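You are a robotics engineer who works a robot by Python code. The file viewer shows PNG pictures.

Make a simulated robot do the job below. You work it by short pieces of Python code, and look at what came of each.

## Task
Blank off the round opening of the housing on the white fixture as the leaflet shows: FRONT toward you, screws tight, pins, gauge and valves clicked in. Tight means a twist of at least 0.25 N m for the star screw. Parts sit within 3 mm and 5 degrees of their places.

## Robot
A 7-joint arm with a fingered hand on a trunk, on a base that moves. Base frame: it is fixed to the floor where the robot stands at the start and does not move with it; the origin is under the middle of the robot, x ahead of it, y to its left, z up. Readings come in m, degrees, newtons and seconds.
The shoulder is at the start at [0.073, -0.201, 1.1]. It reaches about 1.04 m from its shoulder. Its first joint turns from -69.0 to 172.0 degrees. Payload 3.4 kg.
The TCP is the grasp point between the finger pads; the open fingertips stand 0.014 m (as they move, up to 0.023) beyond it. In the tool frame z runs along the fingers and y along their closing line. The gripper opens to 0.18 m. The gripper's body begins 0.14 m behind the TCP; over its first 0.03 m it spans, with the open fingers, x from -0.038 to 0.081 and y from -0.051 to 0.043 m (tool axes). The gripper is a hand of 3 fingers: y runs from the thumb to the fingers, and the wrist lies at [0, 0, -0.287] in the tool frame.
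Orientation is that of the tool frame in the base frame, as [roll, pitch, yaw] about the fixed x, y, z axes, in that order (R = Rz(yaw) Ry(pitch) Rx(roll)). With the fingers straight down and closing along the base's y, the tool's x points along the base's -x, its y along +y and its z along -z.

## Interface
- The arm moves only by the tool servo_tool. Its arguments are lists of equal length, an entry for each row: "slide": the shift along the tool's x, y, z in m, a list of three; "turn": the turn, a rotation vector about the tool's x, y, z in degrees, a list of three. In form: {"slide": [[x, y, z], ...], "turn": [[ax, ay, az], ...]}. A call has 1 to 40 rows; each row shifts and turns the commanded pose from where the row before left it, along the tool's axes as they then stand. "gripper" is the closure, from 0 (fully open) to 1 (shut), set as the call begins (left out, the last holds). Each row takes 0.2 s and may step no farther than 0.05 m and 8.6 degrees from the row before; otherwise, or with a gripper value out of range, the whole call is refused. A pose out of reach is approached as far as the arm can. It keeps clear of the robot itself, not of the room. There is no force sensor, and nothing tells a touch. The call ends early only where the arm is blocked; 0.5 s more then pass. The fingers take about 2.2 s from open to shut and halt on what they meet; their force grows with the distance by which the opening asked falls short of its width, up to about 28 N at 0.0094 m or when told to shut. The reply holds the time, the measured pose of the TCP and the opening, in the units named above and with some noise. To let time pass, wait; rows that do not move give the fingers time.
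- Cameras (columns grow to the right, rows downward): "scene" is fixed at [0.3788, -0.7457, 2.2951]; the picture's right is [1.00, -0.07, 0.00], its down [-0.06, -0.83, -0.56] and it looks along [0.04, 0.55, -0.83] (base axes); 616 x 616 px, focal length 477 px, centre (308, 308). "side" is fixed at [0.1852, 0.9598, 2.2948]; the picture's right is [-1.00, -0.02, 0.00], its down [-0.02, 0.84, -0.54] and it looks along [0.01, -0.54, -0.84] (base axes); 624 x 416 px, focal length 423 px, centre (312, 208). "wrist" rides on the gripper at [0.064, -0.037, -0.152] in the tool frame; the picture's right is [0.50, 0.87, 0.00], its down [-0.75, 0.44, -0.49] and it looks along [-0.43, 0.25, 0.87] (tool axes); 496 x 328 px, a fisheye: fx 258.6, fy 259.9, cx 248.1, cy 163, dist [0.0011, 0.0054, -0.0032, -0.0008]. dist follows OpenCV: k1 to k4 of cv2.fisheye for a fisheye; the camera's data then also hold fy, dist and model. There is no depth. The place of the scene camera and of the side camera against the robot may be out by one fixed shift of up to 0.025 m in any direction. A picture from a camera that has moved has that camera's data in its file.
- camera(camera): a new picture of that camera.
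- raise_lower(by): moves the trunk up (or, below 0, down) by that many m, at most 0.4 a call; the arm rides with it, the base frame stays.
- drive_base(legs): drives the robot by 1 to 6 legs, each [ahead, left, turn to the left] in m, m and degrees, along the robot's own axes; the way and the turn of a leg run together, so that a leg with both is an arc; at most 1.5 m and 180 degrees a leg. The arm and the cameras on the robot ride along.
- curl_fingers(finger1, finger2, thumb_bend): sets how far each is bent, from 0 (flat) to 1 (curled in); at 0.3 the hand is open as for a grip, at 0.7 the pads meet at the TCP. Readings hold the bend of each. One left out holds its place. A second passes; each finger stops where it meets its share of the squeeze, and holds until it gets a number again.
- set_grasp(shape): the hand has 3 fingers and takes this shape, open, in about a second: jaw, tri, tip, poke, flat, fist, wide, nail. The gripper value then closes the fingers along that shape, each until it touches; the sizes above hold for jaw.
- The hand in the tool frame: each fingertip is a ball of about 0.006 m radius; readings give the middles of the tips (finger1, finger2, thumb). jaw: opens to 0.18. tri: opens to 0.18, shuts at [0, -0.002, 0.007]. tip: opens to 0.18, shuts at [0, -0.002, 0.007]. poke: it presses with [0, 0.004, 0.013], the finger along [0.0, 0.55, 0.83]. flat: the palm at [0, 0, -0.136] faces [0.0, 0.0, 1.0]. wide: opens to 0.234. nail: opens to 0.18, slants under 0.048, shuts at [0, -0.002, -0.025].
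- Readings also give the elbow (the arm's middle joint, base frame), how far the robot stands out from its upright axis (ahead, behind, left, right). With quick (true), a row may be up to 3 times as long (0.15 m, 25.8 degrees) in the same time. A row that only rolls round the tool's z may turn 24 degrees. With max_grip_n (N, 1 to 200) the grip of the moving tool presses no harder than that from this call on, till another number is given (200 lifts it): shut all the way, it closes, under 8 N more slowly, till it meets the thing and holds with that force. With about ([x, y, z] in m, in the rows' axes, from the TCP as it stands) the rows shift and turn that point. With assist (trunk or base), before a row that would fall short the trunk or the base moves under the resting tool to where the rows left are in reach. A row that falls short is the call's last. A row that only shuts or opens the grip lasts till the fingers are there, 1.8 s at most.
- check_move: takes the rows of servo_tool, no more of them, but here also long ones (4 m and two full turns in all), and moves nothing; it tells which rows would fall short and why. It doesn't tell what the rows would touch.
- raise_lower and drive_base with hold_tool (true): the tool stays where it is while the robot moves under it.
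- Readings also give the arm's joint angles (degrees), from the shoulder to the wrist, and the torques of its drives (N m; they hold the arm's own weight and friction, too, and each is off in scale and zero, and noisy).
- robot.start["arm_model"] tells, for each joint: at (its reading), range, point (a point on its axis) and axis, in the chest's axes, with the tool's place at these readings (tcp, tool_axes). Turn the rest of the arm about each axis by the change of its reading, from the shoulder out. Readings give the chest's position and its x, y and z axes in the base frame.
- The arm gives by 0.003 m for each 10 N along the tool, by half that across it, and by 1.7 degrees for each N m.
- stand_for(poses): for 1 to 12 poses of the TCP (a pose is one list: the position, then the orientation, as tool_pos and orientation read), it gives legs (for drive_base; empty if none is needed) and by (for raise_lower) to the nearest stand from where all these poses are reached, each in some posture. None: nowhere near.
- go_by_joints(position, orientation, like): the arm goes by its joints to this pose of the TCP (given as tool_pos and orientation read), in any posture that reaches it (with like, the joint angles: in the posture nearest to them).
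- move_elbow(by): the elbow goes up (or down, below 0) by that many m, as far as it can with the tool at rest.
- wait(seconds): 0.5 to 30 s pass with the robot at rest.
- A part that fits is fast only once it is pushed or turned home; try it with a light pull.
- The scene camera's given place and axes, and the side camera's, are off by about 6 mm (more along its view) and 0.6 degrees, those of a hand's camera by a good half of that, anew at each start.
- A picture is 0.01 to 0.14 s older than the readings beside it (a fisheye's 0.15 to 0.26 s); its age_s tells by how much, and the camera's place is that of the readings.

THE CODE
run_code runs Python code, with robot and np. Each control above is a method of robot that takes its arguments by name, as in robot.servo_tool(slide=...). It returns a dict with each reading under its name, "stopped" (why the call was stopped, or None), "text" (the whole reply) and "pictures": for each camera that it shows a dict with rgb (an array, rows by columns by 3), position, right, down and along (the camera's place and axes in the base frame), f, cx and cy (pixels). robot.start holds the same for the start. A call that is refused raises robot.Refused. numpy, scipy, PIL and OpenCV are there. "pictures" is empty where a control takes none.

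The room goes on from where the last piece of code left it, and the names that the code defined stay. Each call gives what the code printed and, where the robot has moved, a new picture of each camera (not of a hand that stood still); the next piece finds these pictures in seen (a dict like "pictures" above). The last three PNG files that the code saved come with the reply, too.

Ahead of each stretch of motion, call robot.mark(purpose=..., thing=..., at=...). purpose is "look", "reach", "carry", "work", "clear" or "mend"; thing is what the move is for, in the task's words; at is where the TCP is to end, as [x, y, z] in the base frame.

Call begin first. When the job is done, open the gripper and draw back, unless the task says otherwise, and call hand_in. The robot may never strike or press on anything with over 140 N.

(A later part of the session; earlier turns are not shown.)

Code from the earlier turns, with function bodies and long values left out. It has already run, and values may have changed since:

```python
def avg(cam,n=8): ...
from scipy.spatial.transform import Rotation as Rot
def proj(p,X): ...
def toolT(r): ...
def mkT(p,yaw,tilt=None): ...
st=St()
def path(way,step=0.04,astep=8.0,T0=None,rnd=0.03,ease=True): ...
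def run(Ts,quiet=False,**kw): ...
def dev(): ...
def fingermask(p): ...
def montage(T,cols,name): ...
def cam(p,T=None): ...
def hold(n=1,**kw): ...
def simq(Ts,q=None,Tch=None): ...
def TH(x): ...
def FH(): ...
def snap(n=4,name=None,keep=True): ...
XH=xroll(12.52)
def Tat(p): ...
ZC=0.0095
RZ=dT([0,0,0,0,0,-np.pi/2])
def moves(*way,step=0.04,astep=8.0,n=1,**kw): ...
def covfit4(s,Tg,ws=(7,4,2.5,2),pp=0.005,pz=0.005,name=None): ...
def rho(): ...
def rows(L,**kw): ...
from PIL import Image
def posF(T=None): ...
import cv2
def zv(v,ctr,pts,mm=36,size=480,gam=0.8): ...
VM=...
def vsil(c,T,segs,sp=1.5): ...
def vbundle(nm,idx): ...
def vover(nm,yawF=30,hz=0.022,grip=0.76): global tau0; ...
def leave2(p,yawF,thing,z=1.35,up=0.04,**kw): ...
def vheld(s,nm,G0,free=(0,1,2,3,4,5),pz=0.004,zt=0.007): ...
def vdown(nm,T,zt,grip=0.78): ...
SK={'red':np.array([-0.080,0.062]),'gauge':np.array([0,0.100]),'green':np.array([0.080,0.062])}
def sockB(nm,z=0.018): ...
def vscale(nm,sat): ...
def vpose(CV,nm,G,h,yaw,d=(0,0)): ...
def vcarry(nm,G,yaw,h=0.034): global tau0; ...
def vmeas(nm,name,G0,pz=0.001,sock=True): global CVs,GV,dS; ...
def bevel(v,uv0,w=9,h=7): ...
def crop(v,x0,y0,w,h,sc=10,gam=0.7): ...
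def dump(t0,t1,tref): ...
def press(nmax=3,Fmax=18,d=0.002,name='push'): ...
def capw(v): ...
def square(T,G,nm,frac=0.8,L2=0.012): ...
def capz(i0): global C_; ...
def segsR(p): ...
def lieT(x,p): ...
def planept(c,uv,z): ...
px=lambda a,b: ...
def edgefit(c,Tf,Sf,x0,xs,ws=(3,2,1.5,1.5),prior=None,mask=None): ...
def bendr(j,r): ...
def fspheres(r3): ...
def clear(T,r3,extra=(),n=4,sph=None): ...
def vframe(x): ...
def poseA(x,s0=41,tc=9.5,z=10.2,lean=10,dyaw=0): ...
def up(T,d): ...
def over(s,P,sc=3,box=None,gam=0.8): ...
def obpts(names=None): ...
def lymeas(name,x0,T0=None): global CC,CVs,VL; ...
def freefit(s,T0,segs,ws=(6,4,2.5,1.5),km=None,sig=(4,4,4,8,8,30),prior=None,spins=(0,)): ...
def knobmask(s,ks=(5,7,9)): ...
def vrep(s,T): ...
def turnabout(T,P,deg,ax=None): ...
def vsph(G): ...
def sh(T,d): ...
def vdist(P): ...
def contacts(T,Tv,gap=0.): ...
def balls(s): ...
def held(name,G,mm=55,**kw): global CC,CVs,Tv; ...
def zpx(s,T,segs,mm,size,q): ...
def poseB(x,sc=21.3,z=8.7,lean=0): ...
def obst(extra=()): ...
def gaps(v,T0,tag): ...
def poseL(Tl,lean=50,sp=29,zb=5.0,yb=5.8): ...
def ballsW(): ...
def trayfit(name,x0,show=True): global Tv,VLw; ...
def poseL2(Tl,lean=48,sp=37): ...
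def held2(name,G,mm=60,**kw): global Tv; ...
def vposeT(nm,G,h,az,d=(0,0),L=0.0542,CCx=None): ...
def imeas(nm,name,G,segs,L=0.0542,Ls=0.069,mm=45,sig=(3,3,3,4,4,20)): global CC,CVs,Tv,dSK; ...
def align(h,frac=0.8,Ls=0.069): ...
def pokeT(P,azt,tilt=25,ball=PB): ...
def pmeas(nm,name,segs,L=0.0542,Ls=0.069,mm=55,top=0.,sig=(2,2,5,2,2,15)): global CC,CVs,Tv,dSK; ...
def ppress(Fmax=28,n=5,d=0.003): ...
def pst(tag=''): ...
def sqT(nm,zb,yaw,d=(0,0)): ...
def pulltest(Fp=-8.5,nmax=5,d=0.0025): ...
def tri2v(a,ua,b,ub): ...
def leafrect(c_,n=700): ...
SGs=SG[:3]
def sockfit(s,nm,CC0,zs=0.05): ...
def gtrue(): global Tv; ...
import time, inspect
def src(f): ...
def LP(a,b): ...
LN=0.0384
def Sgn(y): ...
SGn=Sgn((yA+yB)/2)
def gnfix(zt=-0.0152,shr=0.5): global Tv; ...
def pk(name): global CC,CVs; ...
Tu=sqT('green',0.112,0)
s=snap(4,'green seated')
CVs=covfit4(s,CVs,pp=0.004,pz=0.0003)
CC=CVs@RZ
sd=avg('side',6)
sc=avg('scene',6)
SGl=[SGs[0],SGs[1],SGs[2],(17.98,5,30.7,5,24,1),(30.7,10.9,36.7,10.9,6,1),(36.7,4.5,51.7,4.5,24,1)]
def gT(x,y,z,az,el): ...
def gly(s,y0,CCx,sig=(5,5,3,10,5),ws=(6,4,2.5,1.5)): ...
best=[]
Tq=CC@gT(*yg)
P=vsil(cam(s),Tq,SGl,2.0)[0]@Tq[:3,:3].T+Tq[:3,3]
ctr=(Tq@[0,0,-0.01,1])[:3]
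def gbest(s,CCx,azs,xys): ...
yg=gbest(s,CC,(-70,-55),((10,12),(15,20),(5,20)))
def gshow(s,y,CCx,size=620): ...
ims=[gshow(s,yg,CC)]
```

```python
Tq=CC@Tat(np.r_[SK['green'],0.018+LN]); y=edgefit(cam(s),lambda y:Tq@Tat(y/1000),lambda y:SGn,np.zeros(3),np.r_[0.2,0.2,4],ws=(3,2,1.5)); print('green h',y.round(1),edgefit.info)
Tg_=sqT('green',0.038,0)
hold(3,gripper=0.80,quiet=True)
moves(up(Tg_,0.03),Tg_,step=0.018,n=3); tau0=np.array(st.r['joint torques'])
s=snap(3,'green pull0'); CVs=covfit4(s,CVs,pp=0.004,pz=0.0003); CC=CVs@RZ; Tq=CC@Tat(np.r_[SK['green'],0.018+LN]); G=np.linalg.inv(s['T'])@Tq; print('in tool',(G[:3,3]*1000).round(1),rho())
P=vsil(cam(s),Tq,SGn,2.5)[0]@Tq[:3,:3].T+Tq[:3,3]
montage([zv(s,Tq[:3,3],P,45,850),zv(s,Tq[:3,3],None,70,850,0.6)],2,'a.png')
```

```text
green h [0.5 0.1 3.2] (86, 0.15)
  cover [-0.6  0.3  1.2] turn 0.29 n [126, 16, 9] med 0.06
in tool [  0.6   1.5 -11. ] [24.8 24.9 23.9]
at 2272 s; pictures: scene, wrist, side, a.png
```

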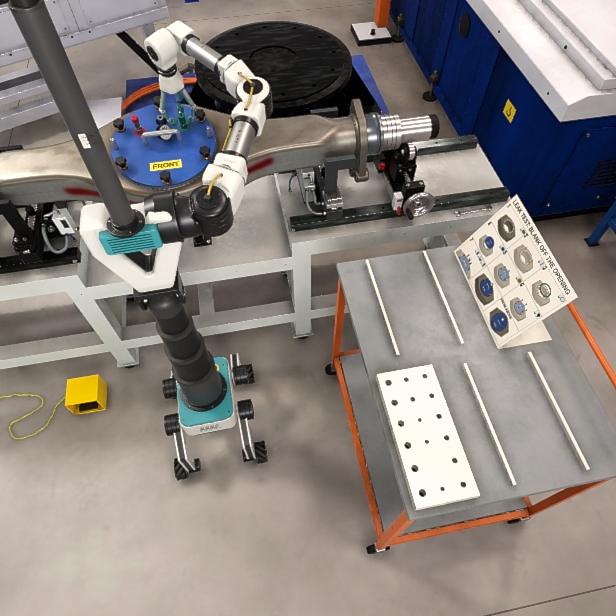

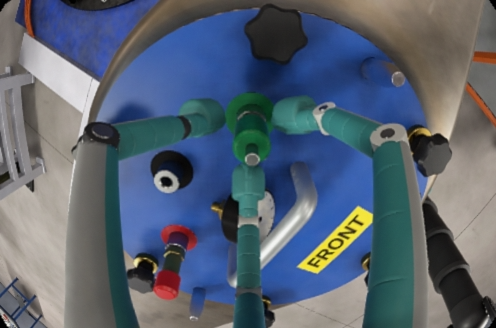

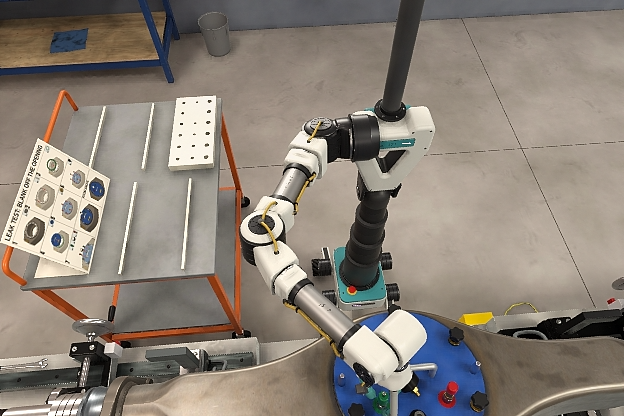

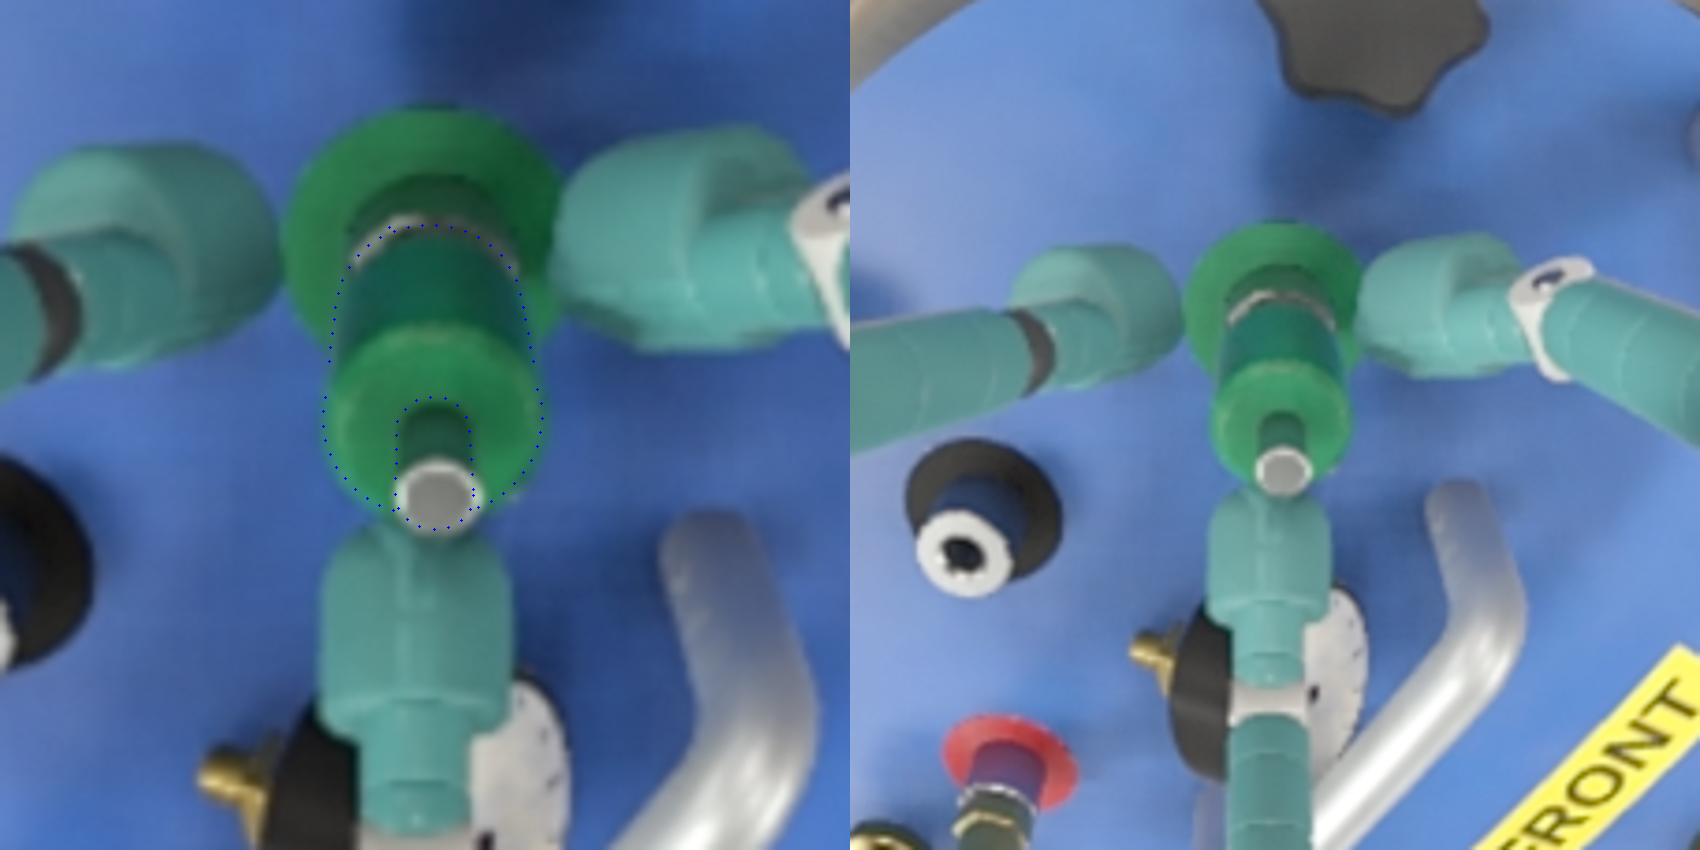

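```python
def hfit(v,nm,segs,L,h0,zs=0.05):
    Cx=covfit4(v,CVs,pp=0.004,pz=0.0003)@RZ; Tq=Cx@Tat(np.r_[SK[nm],0.018+L+h0]); sockfit.T=Tq; sockfit.segs=segs; d,inf=sockfit(v,nm,Cx); Tq=Tq@Tat(np.r_[d[:2]/1000,0])
    y=edgefit(cam(v),lambda y:Tq@Tat(y/1000),lambda y:segs,np.zeros(3),np.r_[0.05,0.05,4],ws=(3,2,1.5)); print('   ',v['name'],nm,'h',round(h0*1000+y[2],1),y[:2].round(1),edgefit.info,'sock',d.round(1),inf); return Tq@Tat(y/1000)
VV=lambda n:[v for v in st.views if v.get('name')==n][-1]
for n_v,h0 in (('green loose',0.007),('green poke hover',0.007),('green pressed',0),('green seated',0),('green pull0',0)):
    hfit(VV(n_v),'green',SGn,LN,h0)
for n_v in ('green loose','green seated','green pull0','gauge pull0'):
    hfit(VV(n_v),'red',VM['red'],0.0542,0)
```

```text
cover [0.5 1.6 0. ] turn 0.3 n [127, 14, 12] med 0.07
    green loose green h 8.2 [-0.   1.3] (88, 0.11) sock [-0.  -0.1 -0. ] (58, 0.1)
  cover [0.6 0.3 0.5] turn 0.29 n [124, 2, 9] med 0.06
    green poke hover green h 8.4 [0.  0.5] (34, 0.13) sock [-0.  -0.7 -0. ] (37, 0.06)
  cover [  1.1  -0.  -11.5] turn 0.29 n [91, 4, 7] med 0.07
    green pressed green h 1.1 [0.  0.4] (14, 0.16) sock [ 0.  -0.7 -0. ] (31, 0.04)
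  cover [1.3 1.2 1.7] turn 0.29 n [168, 11, 13] med 0.05
    green seated green h 1.6 [0.3 0. ] (83, 0.18) sock [-0.  -0.6 -0. ] (72, 0.07)
  cover [-0.6  0.3  1.2] turn 0.29 n [126, 16, 9] med 0.06
    green pull0 green h 3.0 [0.9 0.8] (86, 0.1) sock [ 0.  -0.6 -0. ] (37, 0.05)
  cover [0.5 1.6 0. ] turn 0.3 n [127, 14, 12] med 0.07
    green loose red h 2.2 [ 0.  -0.7] (154, 0.21) sock [ 0.3  0.4 -0. ] (77, 0.06)
  cover [1.3 1.2 1.7] turn 0.29 n [168, 11, 13] med 0.05
    green seated red h 1.9 [-0.  -0.6] (117, 0.27) sock [ 0.5  0.5 -0. ] (71, 0.05)
  cover [-0.6  0.3  1.2] turn 0.29 n [126, 16, 9] med 0.06
    green pull0 red h 2.2 [ 0.  -0.6] (158, 0.21) sock [ 0.5  0.6 -0. ] (80, 0.07)
  cover [ 1.1 -2.1  2. ] turn 0.29 n [135, 0, 0] med 0.07
    gauge pull0 red h 2.8 [ 0.5 -0. ] (176, 0.21) sock [ 0.6  0.6 -0. ] (126, 0.09)
at 2272 s; pictures: none, as the robot has not moved
```

```python
T1=st.T@Tat([0.0008,0.0012,0])
run([T1,T1],quiet=True,gripper=0.925,max_grip_n=7); hold(4,quiet=True); print(rho(),FH().round(1))
s0=snap(3,'green pull1'); z0=posF(toolT(st.r))[2]; c0=posF()[2]
for i in range(4):
    if FH()[2]<-5.5: break
    rows([((0,0,0.001),0),((0,0,0.001),0),((0,0,0),0),((0,0,0),0)]); print(' pull',FH().round(1),'rise',(posF(toolT(st.r))[2]-z0).round(1),'cmd',(posF()[2]-c0).round(1),rho())
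s1=snap(3,'green pull2')
dz=(posF()[2]-c0)/1000
rows([((0,0,-dz),0),((0,0,0),0)]); hold(3,gripper=0.80,quiet=True); print(rho(),FH().round(1))
s=snap(3,'green pull3'); hfit(s,'green',SGn,LN,0.002)
montage([crop(v,190,70,120,120,5,0.6) for v in (s0,s1,s)],3,'a.png')
```

```text
[15.  11.9 14.2] [-2.1  1.4 14.2]
 pull [-2.2  1.6 13.9] rise 2.1 cmd 2.0 [14.7 12.2 14.2]
 pull [-2.5  2.1 13.5] rise 4.2 cmd 4.0 [13.9 12.2 14.2]
 pull [-2.1  1.9 13.7] rise 6.3 cmd 6.0 [13.9 11.  14.2]
 pull [-4.7  2.  22. ] rise 12.5 cmd 8.0 [4.2 8.  5.4]
[23.9 24.2 24.5] [-0.7  0.5 -1.5]
  cover [ 0.1 -0.2  0.7] turn 0.28 n [123, 12, 12] med 0.16
    green pull3 green h 5.0 [2.8 2.3] (119, 0.18) sock [-0.5 -0.8  0. ] (31, 0.07)
at 2283 s; pictures: scene, wrist, side, a.png
```

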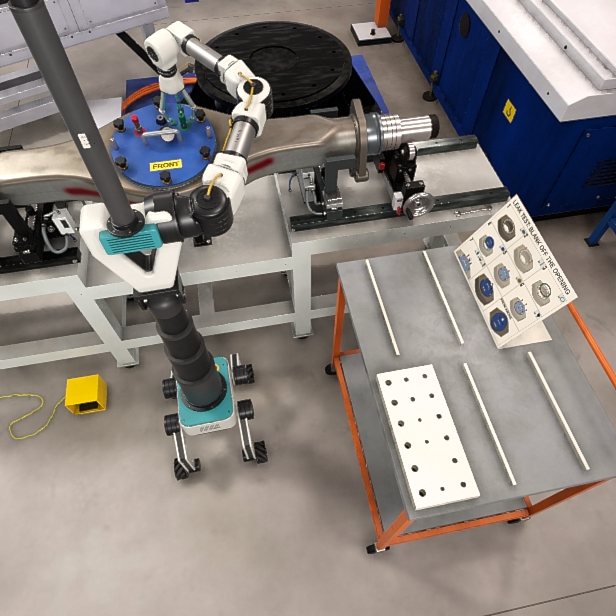

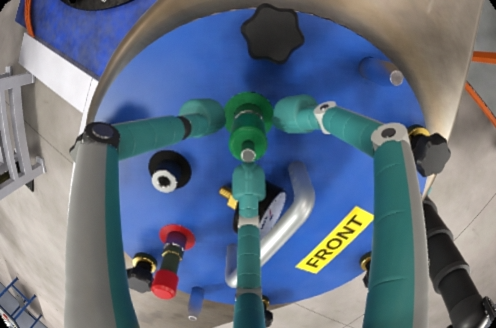

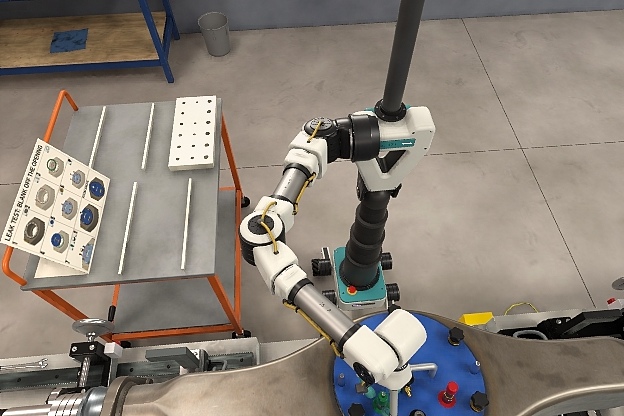

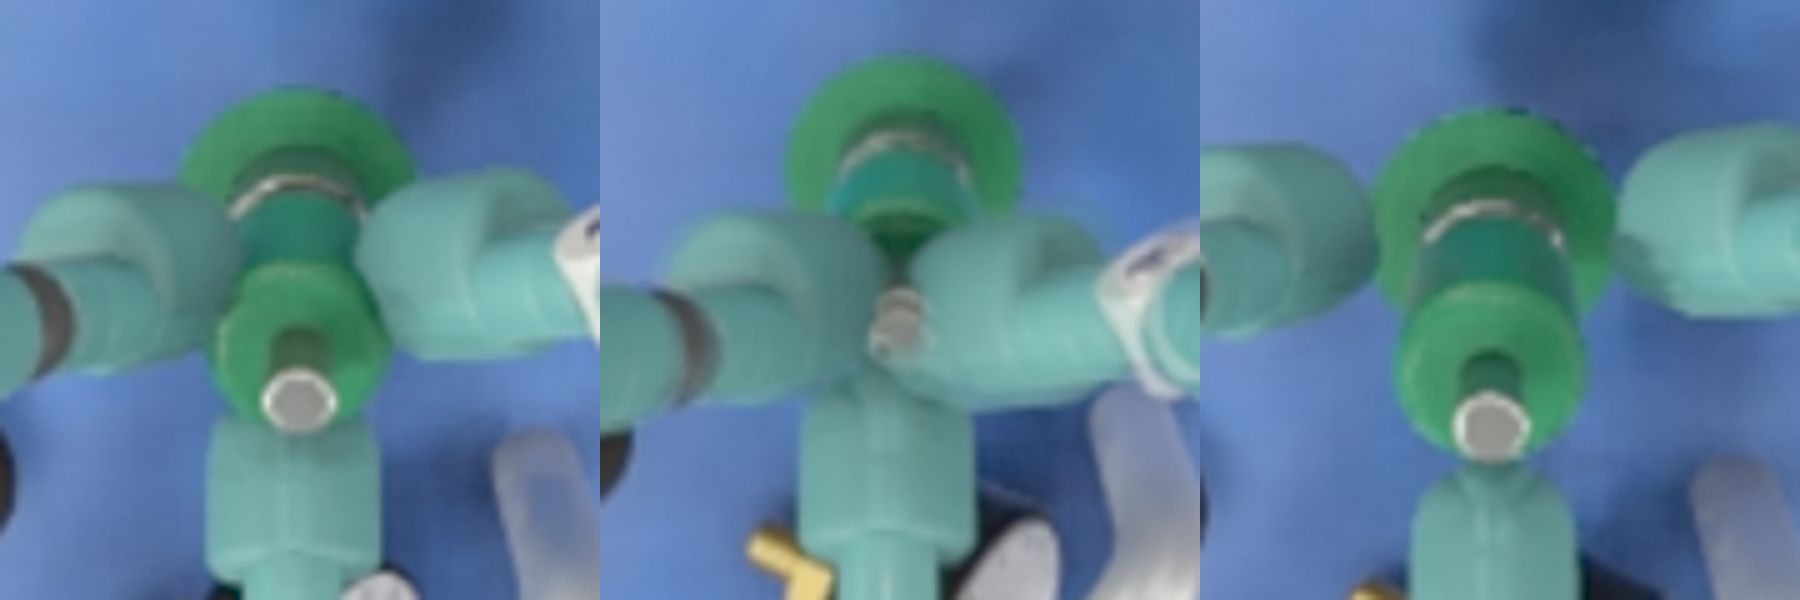

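```python
CVs=covfit4(s,CVs,pp=0.004,pz=0.0003); CC=CVs@RZ
yg=gbest(s,CC,(-90,-70,-50),((0,10),(8,14),(-8,8)))
sd=avg('side',6); sc=avg('scene',6)
montage([gshow(s,yg,CC,900),crop(sd,365,341,75,75,12,0.7)],2,'a.png'); Image.fromarray(crop(sc,115,90,100,80,12,0.7)).save('b.png')
Tq=CC@Tat(np.r_[SK['green'],0.018+LN+0.002]); G=np.linalg.inv(s['T'])@Tq; print('in tool',(G[:3,3]*1000).round(1),rho())
```

```text
cover [ 0.1 -0.2  0.7] turn 0.28 n [123, 12, 12] med 0.16
green pull3 2282.6 [(np.float64(0.0335), array([  6.8,   6.9,  19.6, -79.7,  26. ]), (91, 0.32)), (np.float64(0.0342), array([ -2.4,   8.1,  27.3, -75.9,  21.8]), (82, 0.31))]
in tool [  0.3  -0.4 -12.4] [23.9 24.2 24.5]
at 2283 s; pictures: a.png, b.png
```

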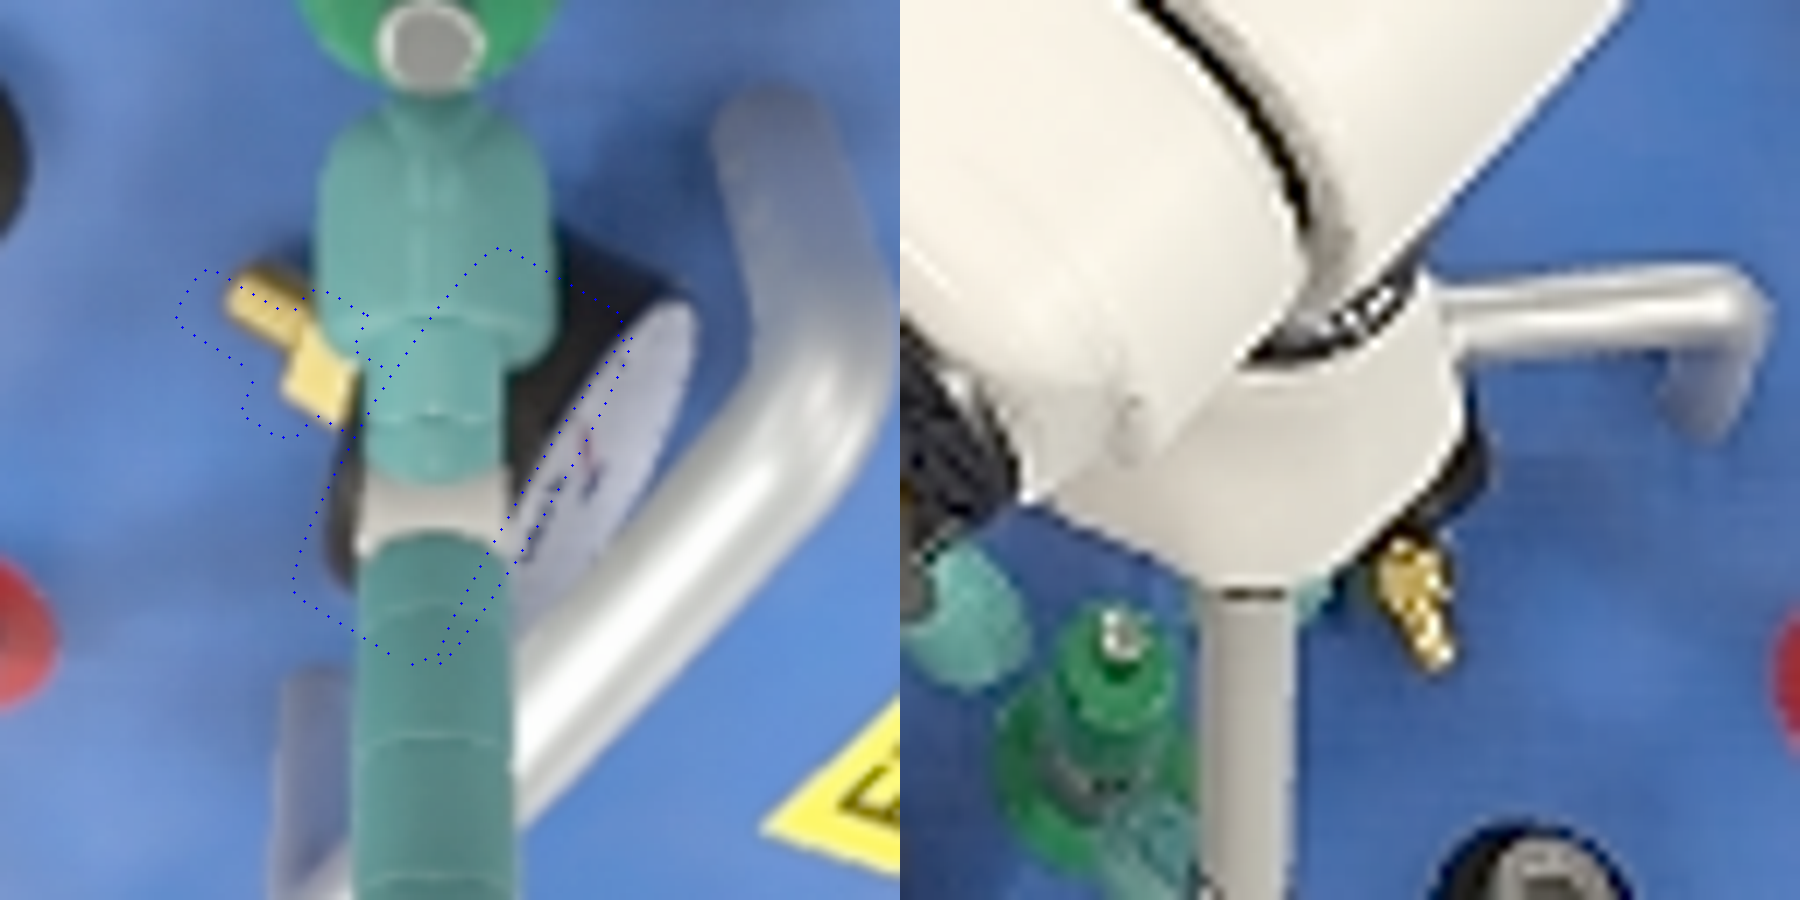

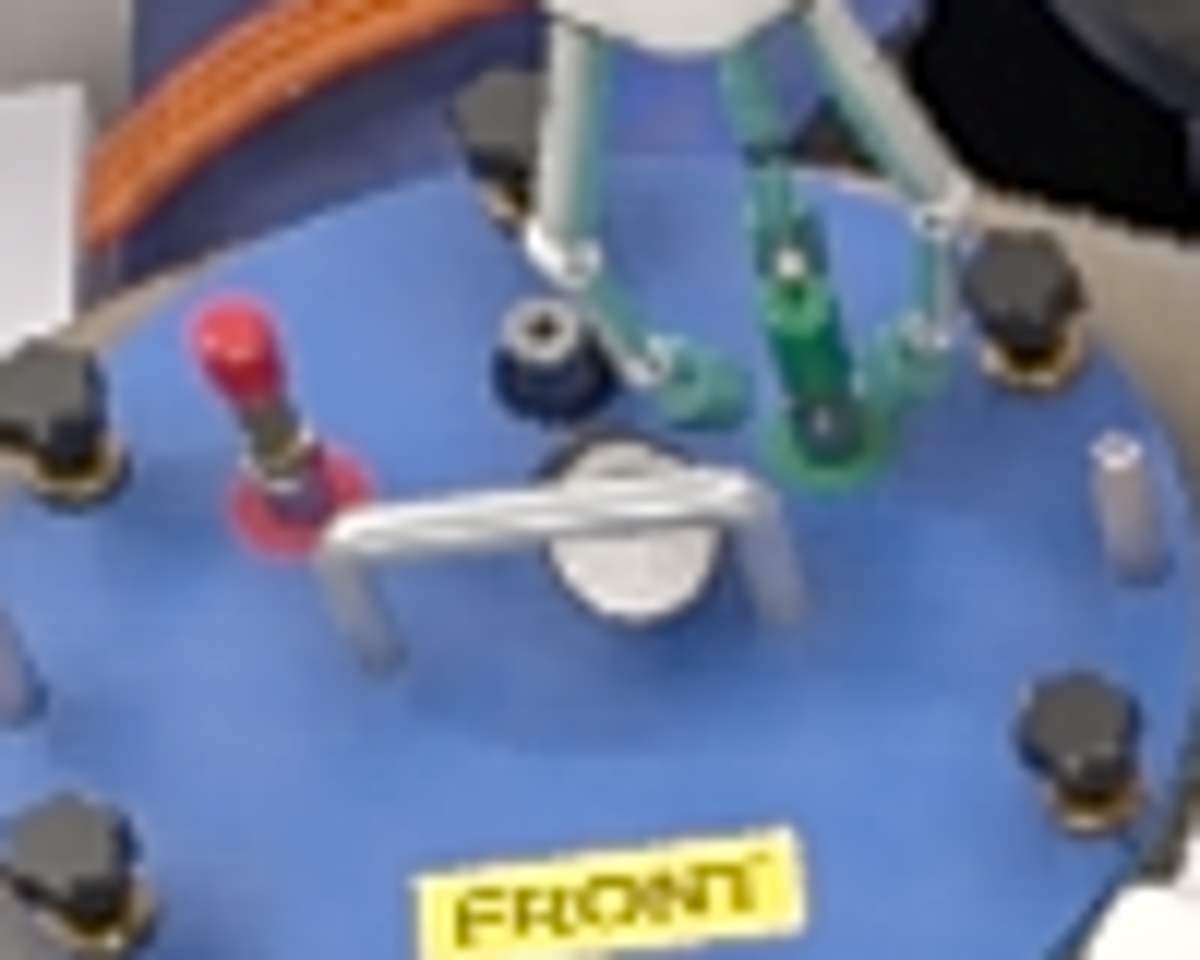

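```python
yg=gbest(s,CC,(-85,-75,-65),((20,10),(25,6),(16,14),(22,15)))
montage([gshow(s,yg,CC,900)],1,'a.png')
def gsdf(P,Tg):
    "distance (mm) of points (cover mm) to the gauge; Tg in the cover frame"
    L=(P-Tg[:3,3]*1000)@Tg[:3,:3]; r=np.hypot(L[:,0],L[:,1]); z=-L[:,2]; D=[]
    for z0,z1,R in ((-2,18,26.8),(18,31,6),(30.7,36.7,10.5),(36.7,51.7,4.5)):
        dr=r-R; dz=np.maximum(z0-z,z-z1); D.append(np.where((dr>0)&(dz>0),np.hypot(dr,dz),np.maximum(dr,dz)))
    return np.array(D)
def gclear(T,r3,Tg):
    S=fspheres(r3); Tc=np.linalg.inv(CC)@T; P=S[:,:3]@Tc[:3,:3].T+Tc[:3,3]*1000; d=gsdf(P,Tg).min(0)-S[:,3]; return round(d.min(),1),int(d.argmin())
print(gclear(st.T,[24]*3,gT(*yg)),gclear(up(st.T,-0.009),[24]*3,gT(*yg)),clear(up(st.T,-0.009),[15]*3))
```

```text
green pull3 2282.6 [(np.float64(0.0181), array([ 19.2,   7.2,  29. , -71.3,  34.5]), (147, 0.22)), (np.float64(0.0187), array([ 19.2,   7.3,  29. , -71.4,  34.5]), (151, 0.23))]
(np.float64(18.2), 18) (np.float64(13.8), 18) [(6.4, 'sock green', 30), (24.0, 'cover', 0), (26.7, 'knob1', 3), (32.1, 'hbend', 18)]
at 2283 s; pictures: a.png
```

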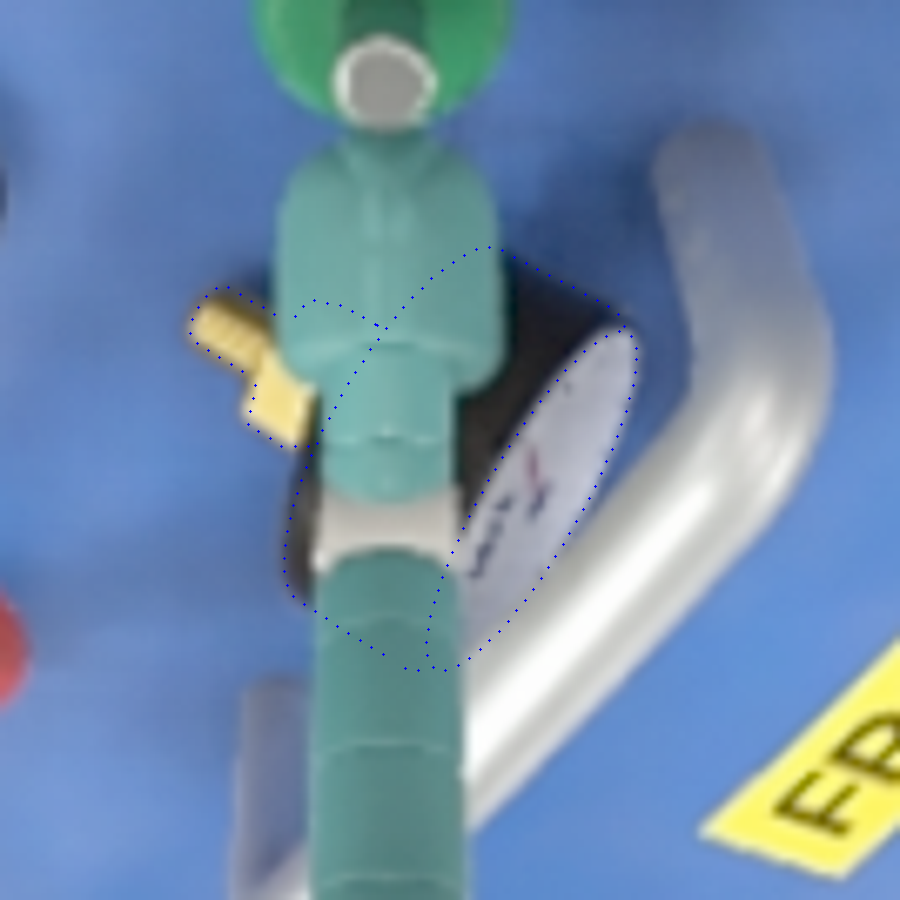

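```python
T1=up(st.T,-0.009)
run([up(st.T,-0.005),T1,T1,T1],quiet=True); tau0=np.array(st.r['joint torques'])
hold(5,gripper=0.905,max_grip_n=7,quiet=True); print(rho(),FH().round(1),dev()[:3])
s0=snap(3,'green pull4'); z0=posF(toolT(st.r))[2]; c0=posF()[2]
for i in range(3):
    f=FH()[2]
    if f<-5.5 or f>5: break
    rows([((0,0,0.001),0),((0,0,0.001),0),((0,0,0),0),((0,0,0),0)]); print(' pull',FH().round(1),'rise',(posF(toolT(st.r))[2]-z0).round(1),'cmd',(posF()[2]-c0).round(1),rho())
s1=snap(3,'green pull5')
montage([crop(v,190,70,120,120,6,0.6) for v in (s0,s1)],2,'a.png')
```

```text
[16.  16.  15.7] [-0.3  0.9 -1.2] [0.98 1.73 0.26]
 pull [-0.6  0.8 -4.3] rise 0.5 cmd 2.0 [15.1 16.  15.7]
 pull [-0.4 -0.2 -7.4] rise 0.2 cmd 4.0 [15.1 16.  15.4]
at 2287 s; pictures: scene, wrist, side, a.png
```

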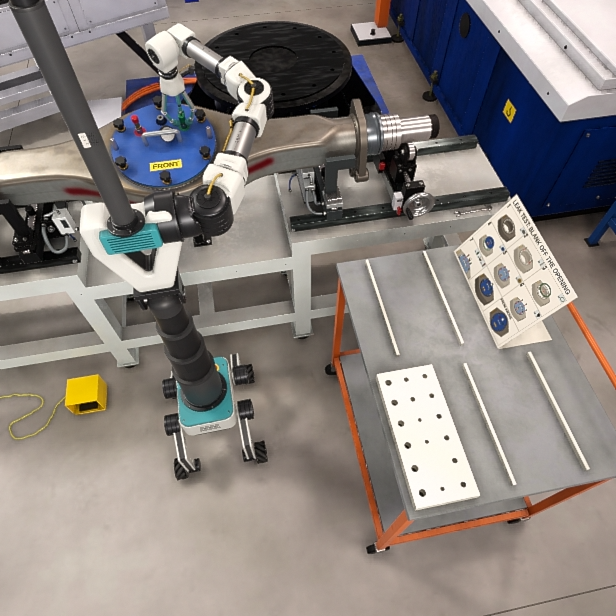

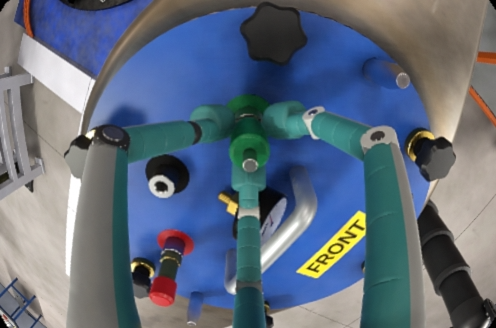

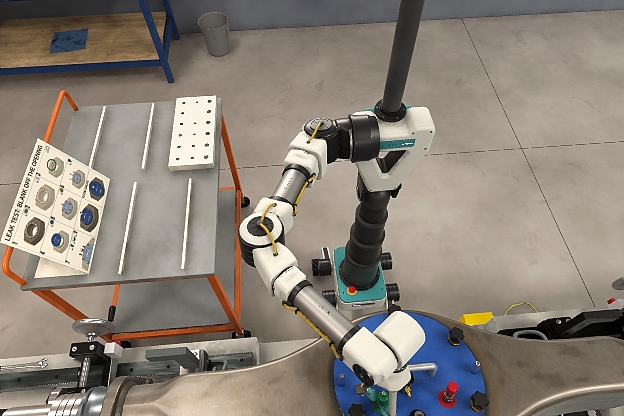

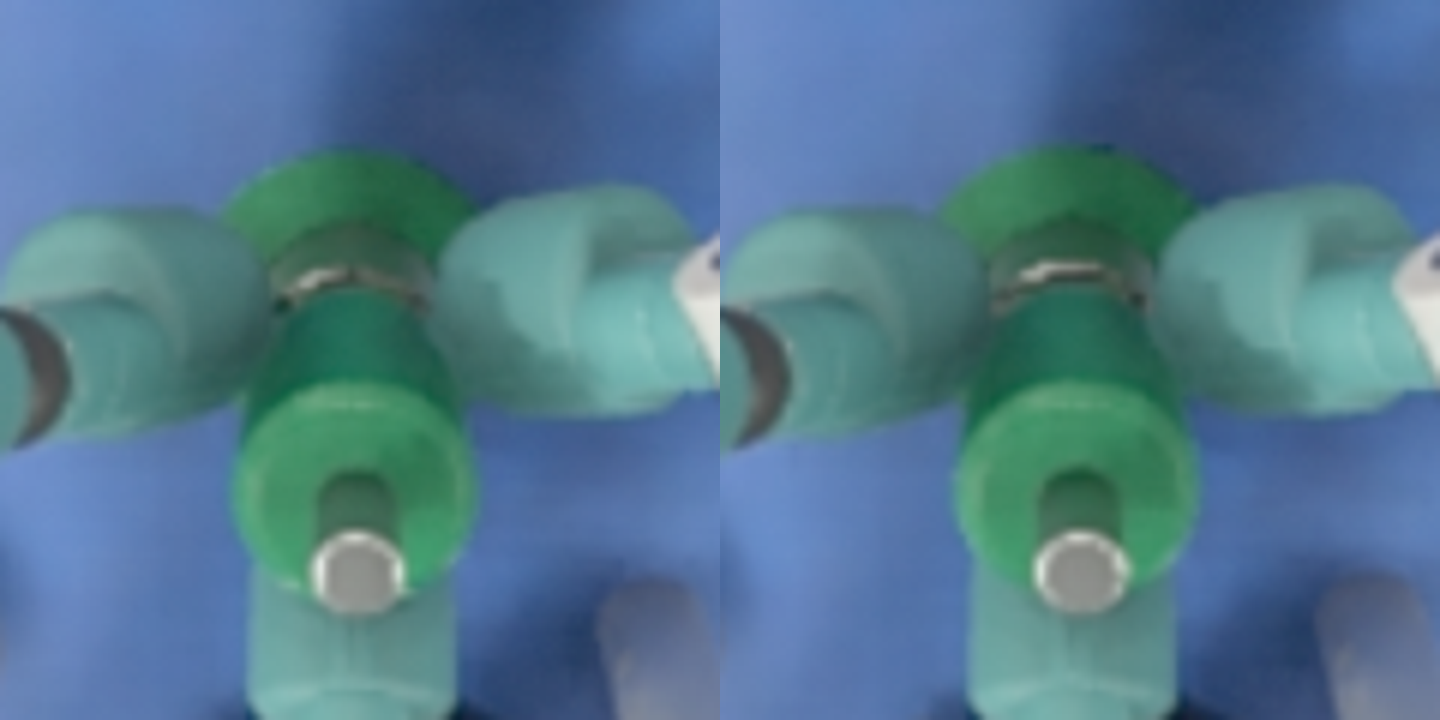

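```python
robot.mark(purpose='clear',thing='green valve',at=[round(float(x),3) for x in up(st.T,0.075)[:3,3]])
rows([((0,0,-0.003),0),((0,0,0),0),((0,0,0),0)],gripper=0.80); hold(2,quiet=True); print(rho(),FH().round(1))
moves(up(st.T,0.078),step=0.025,n=0)
Th=CC@mkT([0.018,0.008,0.115],75)
q=simq(path([Th])); print(q[-1,:8].round(1))
robot.mark(purpose='mend',thing='gauge',at=[round(float(x),3) for x in Th[:3,3]])
moves(Th,step=0.03,n=3,gripper=0.45,max_grip_n=200)
s=snap(4,'gauge ly1'); CVs=covfit4(s,CVs,pp=0.004,pz=0.0003); CC=CVs@RZ
hfit(s,'green',SGn,LN,0.002); hfit(s,'red',VM['red'],0.0542,0.002)
yg=gbest(s,CC,(-85,-70),((20,8),(14,8)))
montage([gshow(s,yg,CC,900),zv(s,(CC@[0.01,0.03,0.025,1])[:3],None,110,900,0.6)],2,'a.png'); print(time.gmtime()[3:6])
```

```text
[24.1 24.7 23.9] [ 0.1  0.4 -0.3]
[108.4  30.2 -89.7  80.6 -85.9  93.9 -23.6   0. ]
  cover [-0.3  0.8  1.6] turn 0.29 n [100, 0, 10] med 0.08
  cover [-0.3  0.8  1.6] turn 0.29 n [100, 0, 10] med 0.08
    gauge ly1 green h 3.8 [0. 0.] (34, 0.34) sock [-0.1 -0.  -0. ] (62, 0.08)
  cover [-0.3  0.8  1.6] turn 0.29 n [100, 0, 10] med 0.08
    gauge ly1 red h 2.2 [ 0.  -0.3] (121, 0.14) sock [1.  0.7 0. ] (113, 0.07)
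gauge ly1 2293.5 [(np.float64(0.0154), array([ 22.6,   7.9,  26.9, -70.8,  33.6]), (185, 0.21)), (np.float64(0.0161), array([ 22.6,   7.9,  27. , -70.8,  33.6]), (186, 0.22))]
(19, 21, 42)
at 2294 s; pictures: scene, wrist, side, a.png
```

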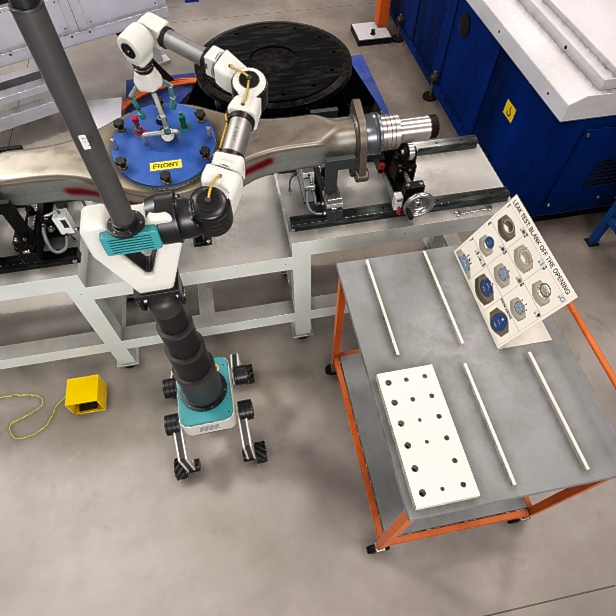

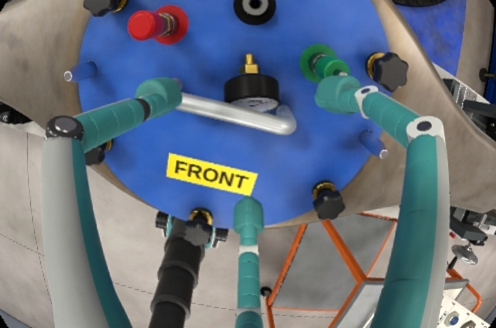

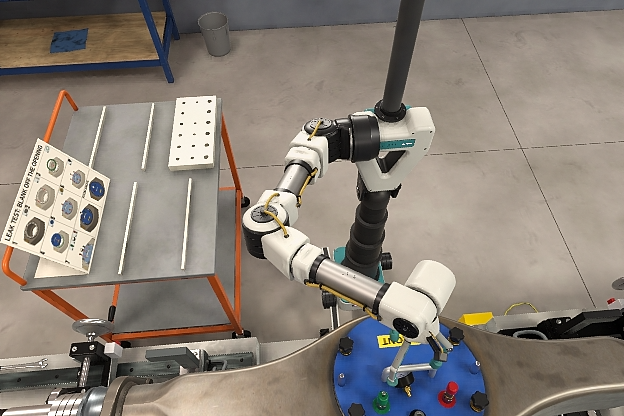

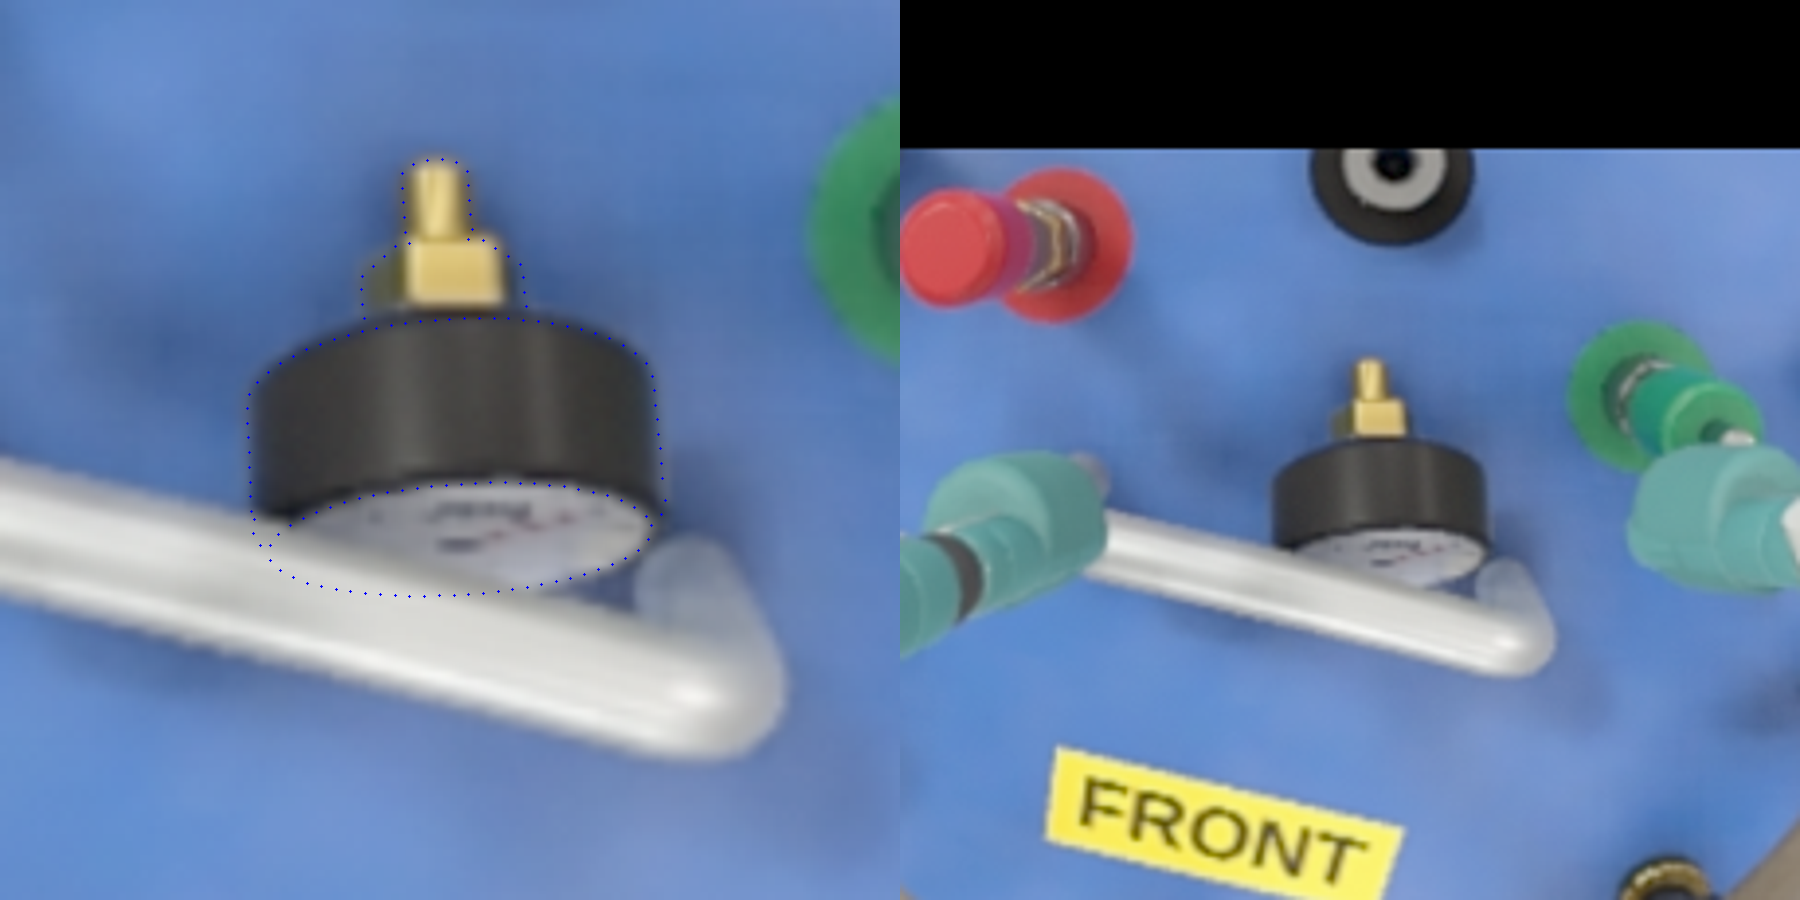

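```python
print([o for o in obst() if o[0] not in('hbar',)])
def capd(P,A,B):
    A=np.array(A,float);B=np.array(B,float); t=np.clip((P-A)@(B-A)/((B-A)@(B-A)),0,1); return np.linalg.norm(P-A-t[:,None]*(B-A),axis=1)
def cyld(P,c0,R,z0,z1):
    dr=np.linalg.norm(P[:,:2]-c0,axis=1)-R; dz=np.maximum(z0-P[:,2],P[:,2]-z1); return np.where((dr>0)&(dz>0),np.hypot(dr,dz),np.maximum(dr,dz))
def envd(P):
    D={'cover':P[:,2],'bar':capd(P,(-52,0,48.5),(52,0,48.5))-6.6,'post':np.minimum.reduce([capd(P,(sg*60,0,0),(sg*60,0,40)) for sg in(-1,1)]+[capd(P,(sg*60,0,41),(sg*53,0,48)) for sg in(-1,1)])-6.6,
       'green':np.minimum(cyld(P,(80,62),11.8,0,58),cyld(P,(80,62),4,0,73)),'red':cyld(P,(-80,62),11,0,74),'sock':cyld(P,(0,100),11.5,0,18),
       'knob':np.minimum.reduce([cyld(P,168*np.array([np.cos(np.radians(a)),np.sin(np.radians(a))]),22,0,38) for a in range(30,390,60)]),'pin':np.minimum(cyld(P,(168,0),6,0,45),cyld(P,(-168,0),6,0,45))}
    return D
def dense(S):
    out=[S[-4:]]
    for f in range(3):
        F=S[f*15:(f+1)*15]; out+= [F,(F[4:-1]+F[5:])/2]
    return np.vstack(out)
def eclear(Tc,r3):
    S=dense(fspheres(r3)); P=S[:,:3]@Tc[:3,:3].T+Tc[:3,3]*1000; return {k_:round(float((v-S[:,3]).min()),1) for k_,v in envd(P).items()}
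cdir=np.array([np.cos(np.radians(-30)),np.sin(np.radians(-30)),0]); pdir=np.array([0.5,0.866,0])  # toward the camera; thumb -> finger1
def pinchT(Tg,phi,tau,sm=9,zc=1,mis=0,flip=1,lat=18.5):
    a=Tg[:3,2]; w=np.cross([0,0,1],a); w/=np.linalg.norm(w); u=np.cross(a,w)
    Rm=Rot.from_rotvec(a*np.radians(phi)); w2=Rm.apply(w); u2=Rm.apply(u)
    t=u2*np.cos(np.radians(tau))+a*np.sin(np.radians(tau)); w2=Rot.from_rotvec(t*np.radians(mis)).apply(w2)
    R=Rot.align_vectors([-t,w2*flip],[[0,0,1],pdir])[0].as_matrix(); M=Tg[:3,3]*1000-sm*a
    T=np.eye(4); T[:3,:3]=R; T[:3,3]=(M-R@(cdir*lat+[0,0,zc]))/1000; return T
Tgc=gT(22.5,8.3,29.5,-71,33.6)
def score(x,flip,r3f):
    T=pinchT(Tgc,x[0],x[1],x[2],x[3],x[4],flip); m=99
    for r,dz in ((43,0),(43,8),(43,18),(43,30),(34,0)):
        T2=T.copy(); T2[:3,3]-=T[:3,2]*dz/1000; m=min(m,min(eclear(T2,[r,r3f,r]).values()))
    return m
for flip,r3f in ((1,96),(1,60),(-1,43)):
    res=[]
    for phi in range(-45,46,15):
        for tau in range(-40,51,10):
            for mis in (-10,0,10): res.append((score([phi,tau,11,2,mis],flip,r3f),phi,tau,mis))
    res.sort(reverse=True); print(flip,r3f,res[:8]); b=res[0]; T=pinchT(Tgc,b[1],b[2],11,2,b[3],flip); print((T[:3,:3]@cdir).round(2),(-T[:3,2]).round(2),eclear(T,[43,r3f,43]))
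```

```text
[('knob1', array([145.4923,  84.    ]), 19.7, 27, 38), ('knob3', array([  0., 168.]), 19.7, 27, 38), ('knob5', array([-145.4923,   84.    ]), 19.7, 27, 38), ('knob7', array([-145.4923,  -84.    ]), 19.7, 27, 38), ('knob9', array([  -0., -168.]), 19.7, 27, 38), ('knob11', array([145.4923, -84.    ]), 19.7, 27, 38), ('hub1', array([145.4923,  84.    ]), 12, 0, 27), ('hub3', array([  0., 168.]), 12, 0, 27), ('hub5', array([-145.4923,   84.    ]), 12, 0, 27), ('hub7', array([-145.4923,  -84.    ]), 12, 0, 27), ('hub9', array([  -0., -168.]), 12, 0, 27), ('hub11', array([145.4923, -84.    ]), 12, 0, 27), ('pin', array([-168.,    0.]), 6.5, 0, 45), ('pin', array([168.,   0.]), 6.5, 0, 45), ('sock red', array([-80.,  62.]), 11.5, 0, 18), ('sock gauge', array([  0., 100.]), 11.5, 0, 18), ('sock green', array([80., 62.]), 11.5, 0, 18), ('cover', array([0., 0.]), 192, -20, 0), ('hfoot', array([-60.,   0.]), 6.8, 0, 42), ('hfoot', array([60.,  0.]), 6.8, 0, 42), ('hbend', array([-56.,   0.]), 6.8, 38, 51), ('hbend', array([56.,  0.]), 6.8, 38, 51)]
1 96 [(3.1, -15, 30, -10), (1.1, 15, 10, -10), (1.1, -15, 40, -10), (0.8, 0, 30, -10), (0.3, 0, 20, -10), (0.1, 0, 0, 0), (-1.1, -15, -10, 10), (-1.5, -30, 20, -10)]
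[-0.03  0.99 -0.11] [0.2  0.12 0.97] {'cover': 4.8, 'bar': 7.6, 'post': 7.1, 'green': 5.3, 'red': 37.3, 'sock': 59.4, 'knob': 36.9, 'pin': 72.4}
1 60 [(3.1, -15, 30, -10), (1.1, 15, 10, -10), (1.1, -15, 40, -10), (0.8, 0, 30, -10), (0.3, 0, 20, -10), (0.1, 0, 0, 0), (-1.1, -15, -10, 10), (-1.5, -30, 20, -10)]
[-0.03  0.99 -0.11] [0.2  0.12 0.97] {'cover': 4.8, 'bar': 7.6, 'post': 7.1, 'green': 5.3, 'red': 37.3, 'sock': 59.4, 'knob': 43.8, 'pin': 72.4}
-1 43 [(2.5, 15, 50, 10), (1.8, 15, 40, 10), (1.3, 15, 50, 0), (-1.8, 30, 50, -10), (-1.9, 0, 50, 10), (-2.2, 30, 30, 0), (-2.5, 30, 40, -10), (-2.8, 30, 40, 0)]
[ 0.64 -0.74 -0.22] [-0.06 -0.33  0.94] {'cover': 2.5, 'bar': 14.8, 'post': 16.0, 'green': 12.8, 'red': 26.7, 'sock': 26.6, 'knob': 68.1, 'pin': 91.0}
at 2294 s; pictures: none, as the robot has not moved
```

```python
from scipy.optimize import minimize
def score2(x,full=False):
    T=pinchT(Tgc,x[0],x[1],x[2],x[3],x[4],1); m=[]; ap=-T[:3,2]+np.array([x[5],x[6],0]); out=[]
    for r,dz in ((42.5,0),(42.5,6),(42.5,13),(42.5,22),(42.5,32),(42.5,45),(34,0)):
        T2=T.copy(); T2[:3,3]+=ap*dz/1000; e=eclear(T2,[r,96,r]); m.append(min(e.values()))
        S=dense(fspheres([r,96,r])); P=S[:,:3]@T2[:3,:3].T+T2[:3,3]*1000; gd=(gsdf(P,Tgc).min(0)-S[:,3]).min()
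        if r>40: m.append(gd+2.5)
        out.append((r,dz,round(gd,1),{k_:v for k_,v in e.items() if v<12}))
    return out if full else min(m)
rng=np.random.default_rng(0); lo=np.array([-30,-10,7,-1,-8,-.3,-.3]); hi=np.array([25,45,13,5,8,.3,.3])
X=lo+(hi-lo)*rng.random((500,7)); sc_=np.array([score2(x) for x in X])
for it in range(6):
    E=X[np.argsort(-sc_)[:20]]; Xn=np.clip(E[rng.integers(0,20,200)]+rng.normal(size=(200,7))*(hi-lo)*0.12*0.7**it,lo,hi); X=np.vstack([E,Xn]); sc_=np.array([score2(x) for x in X])
for j in np.argsort(-sc_)[:4]: print(sc_[j].round(1),X[j].round(2))
xb=X[sc_.argmax()]
for l in score2(xb,True): print(l)
Tk=pinchT(Tgc,*xb[:5]); print((Tk[:3,:3]@cdir).round(2),(-Tk[:3,2]).round(2),(Tk[:3,3]*1000).round(1))
q=simq(path([up(CC@Tk,0.06),CC@Tk])); print(q[-1,:8].round(1))
```

```text
5.2 [ 7.14 14.71 11.72  3.86 -7.01 -0.13  0.28]
5.2 [ 6.87 14.52 11.66  3.94 -7.38 -0.13  0.3 ]
5.2 [ 7.15 14.88 11.45  3.54 -7.41 -0.17  0.27]
5.1 [ 7.38 15.03 11.92  3.91 -6.9  -0.14  0.28]
(42.5, 0, np.float64(3.5), {'cover': 8.0, 'bar': 7.9, 'green': 5.4, 'red': 9.8})
(42.5, 6, np.float64(4.0), {'bar': 6.2, 'green': 7.9, 'red': 6.7})
(42.5, 13, np.float64(5.6), {'bar': 5.9, 'green': 8.8, 'red': 6.0})
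(42.5, 22, np.float64(9.7), {'bar': 8.8, 'green': 9.7, 'red': 9.9})
(42.5, 32, np.float64(16.3), {})
(42.5, 45, np.float64(27.2), {})
(34, 0, np.float64(-3.4), {'cover': 10.3, 'bar': 5.2})
[-0.22  0.92 -0.31] [-0.22  0.26  0.94] [22.6  1.5 32.4]
[102.2  14.9 -96.6  57.1 -86.1 104.2 -32.    0. ]
at 2294 s; pictures: none, as the robot has not moved
```

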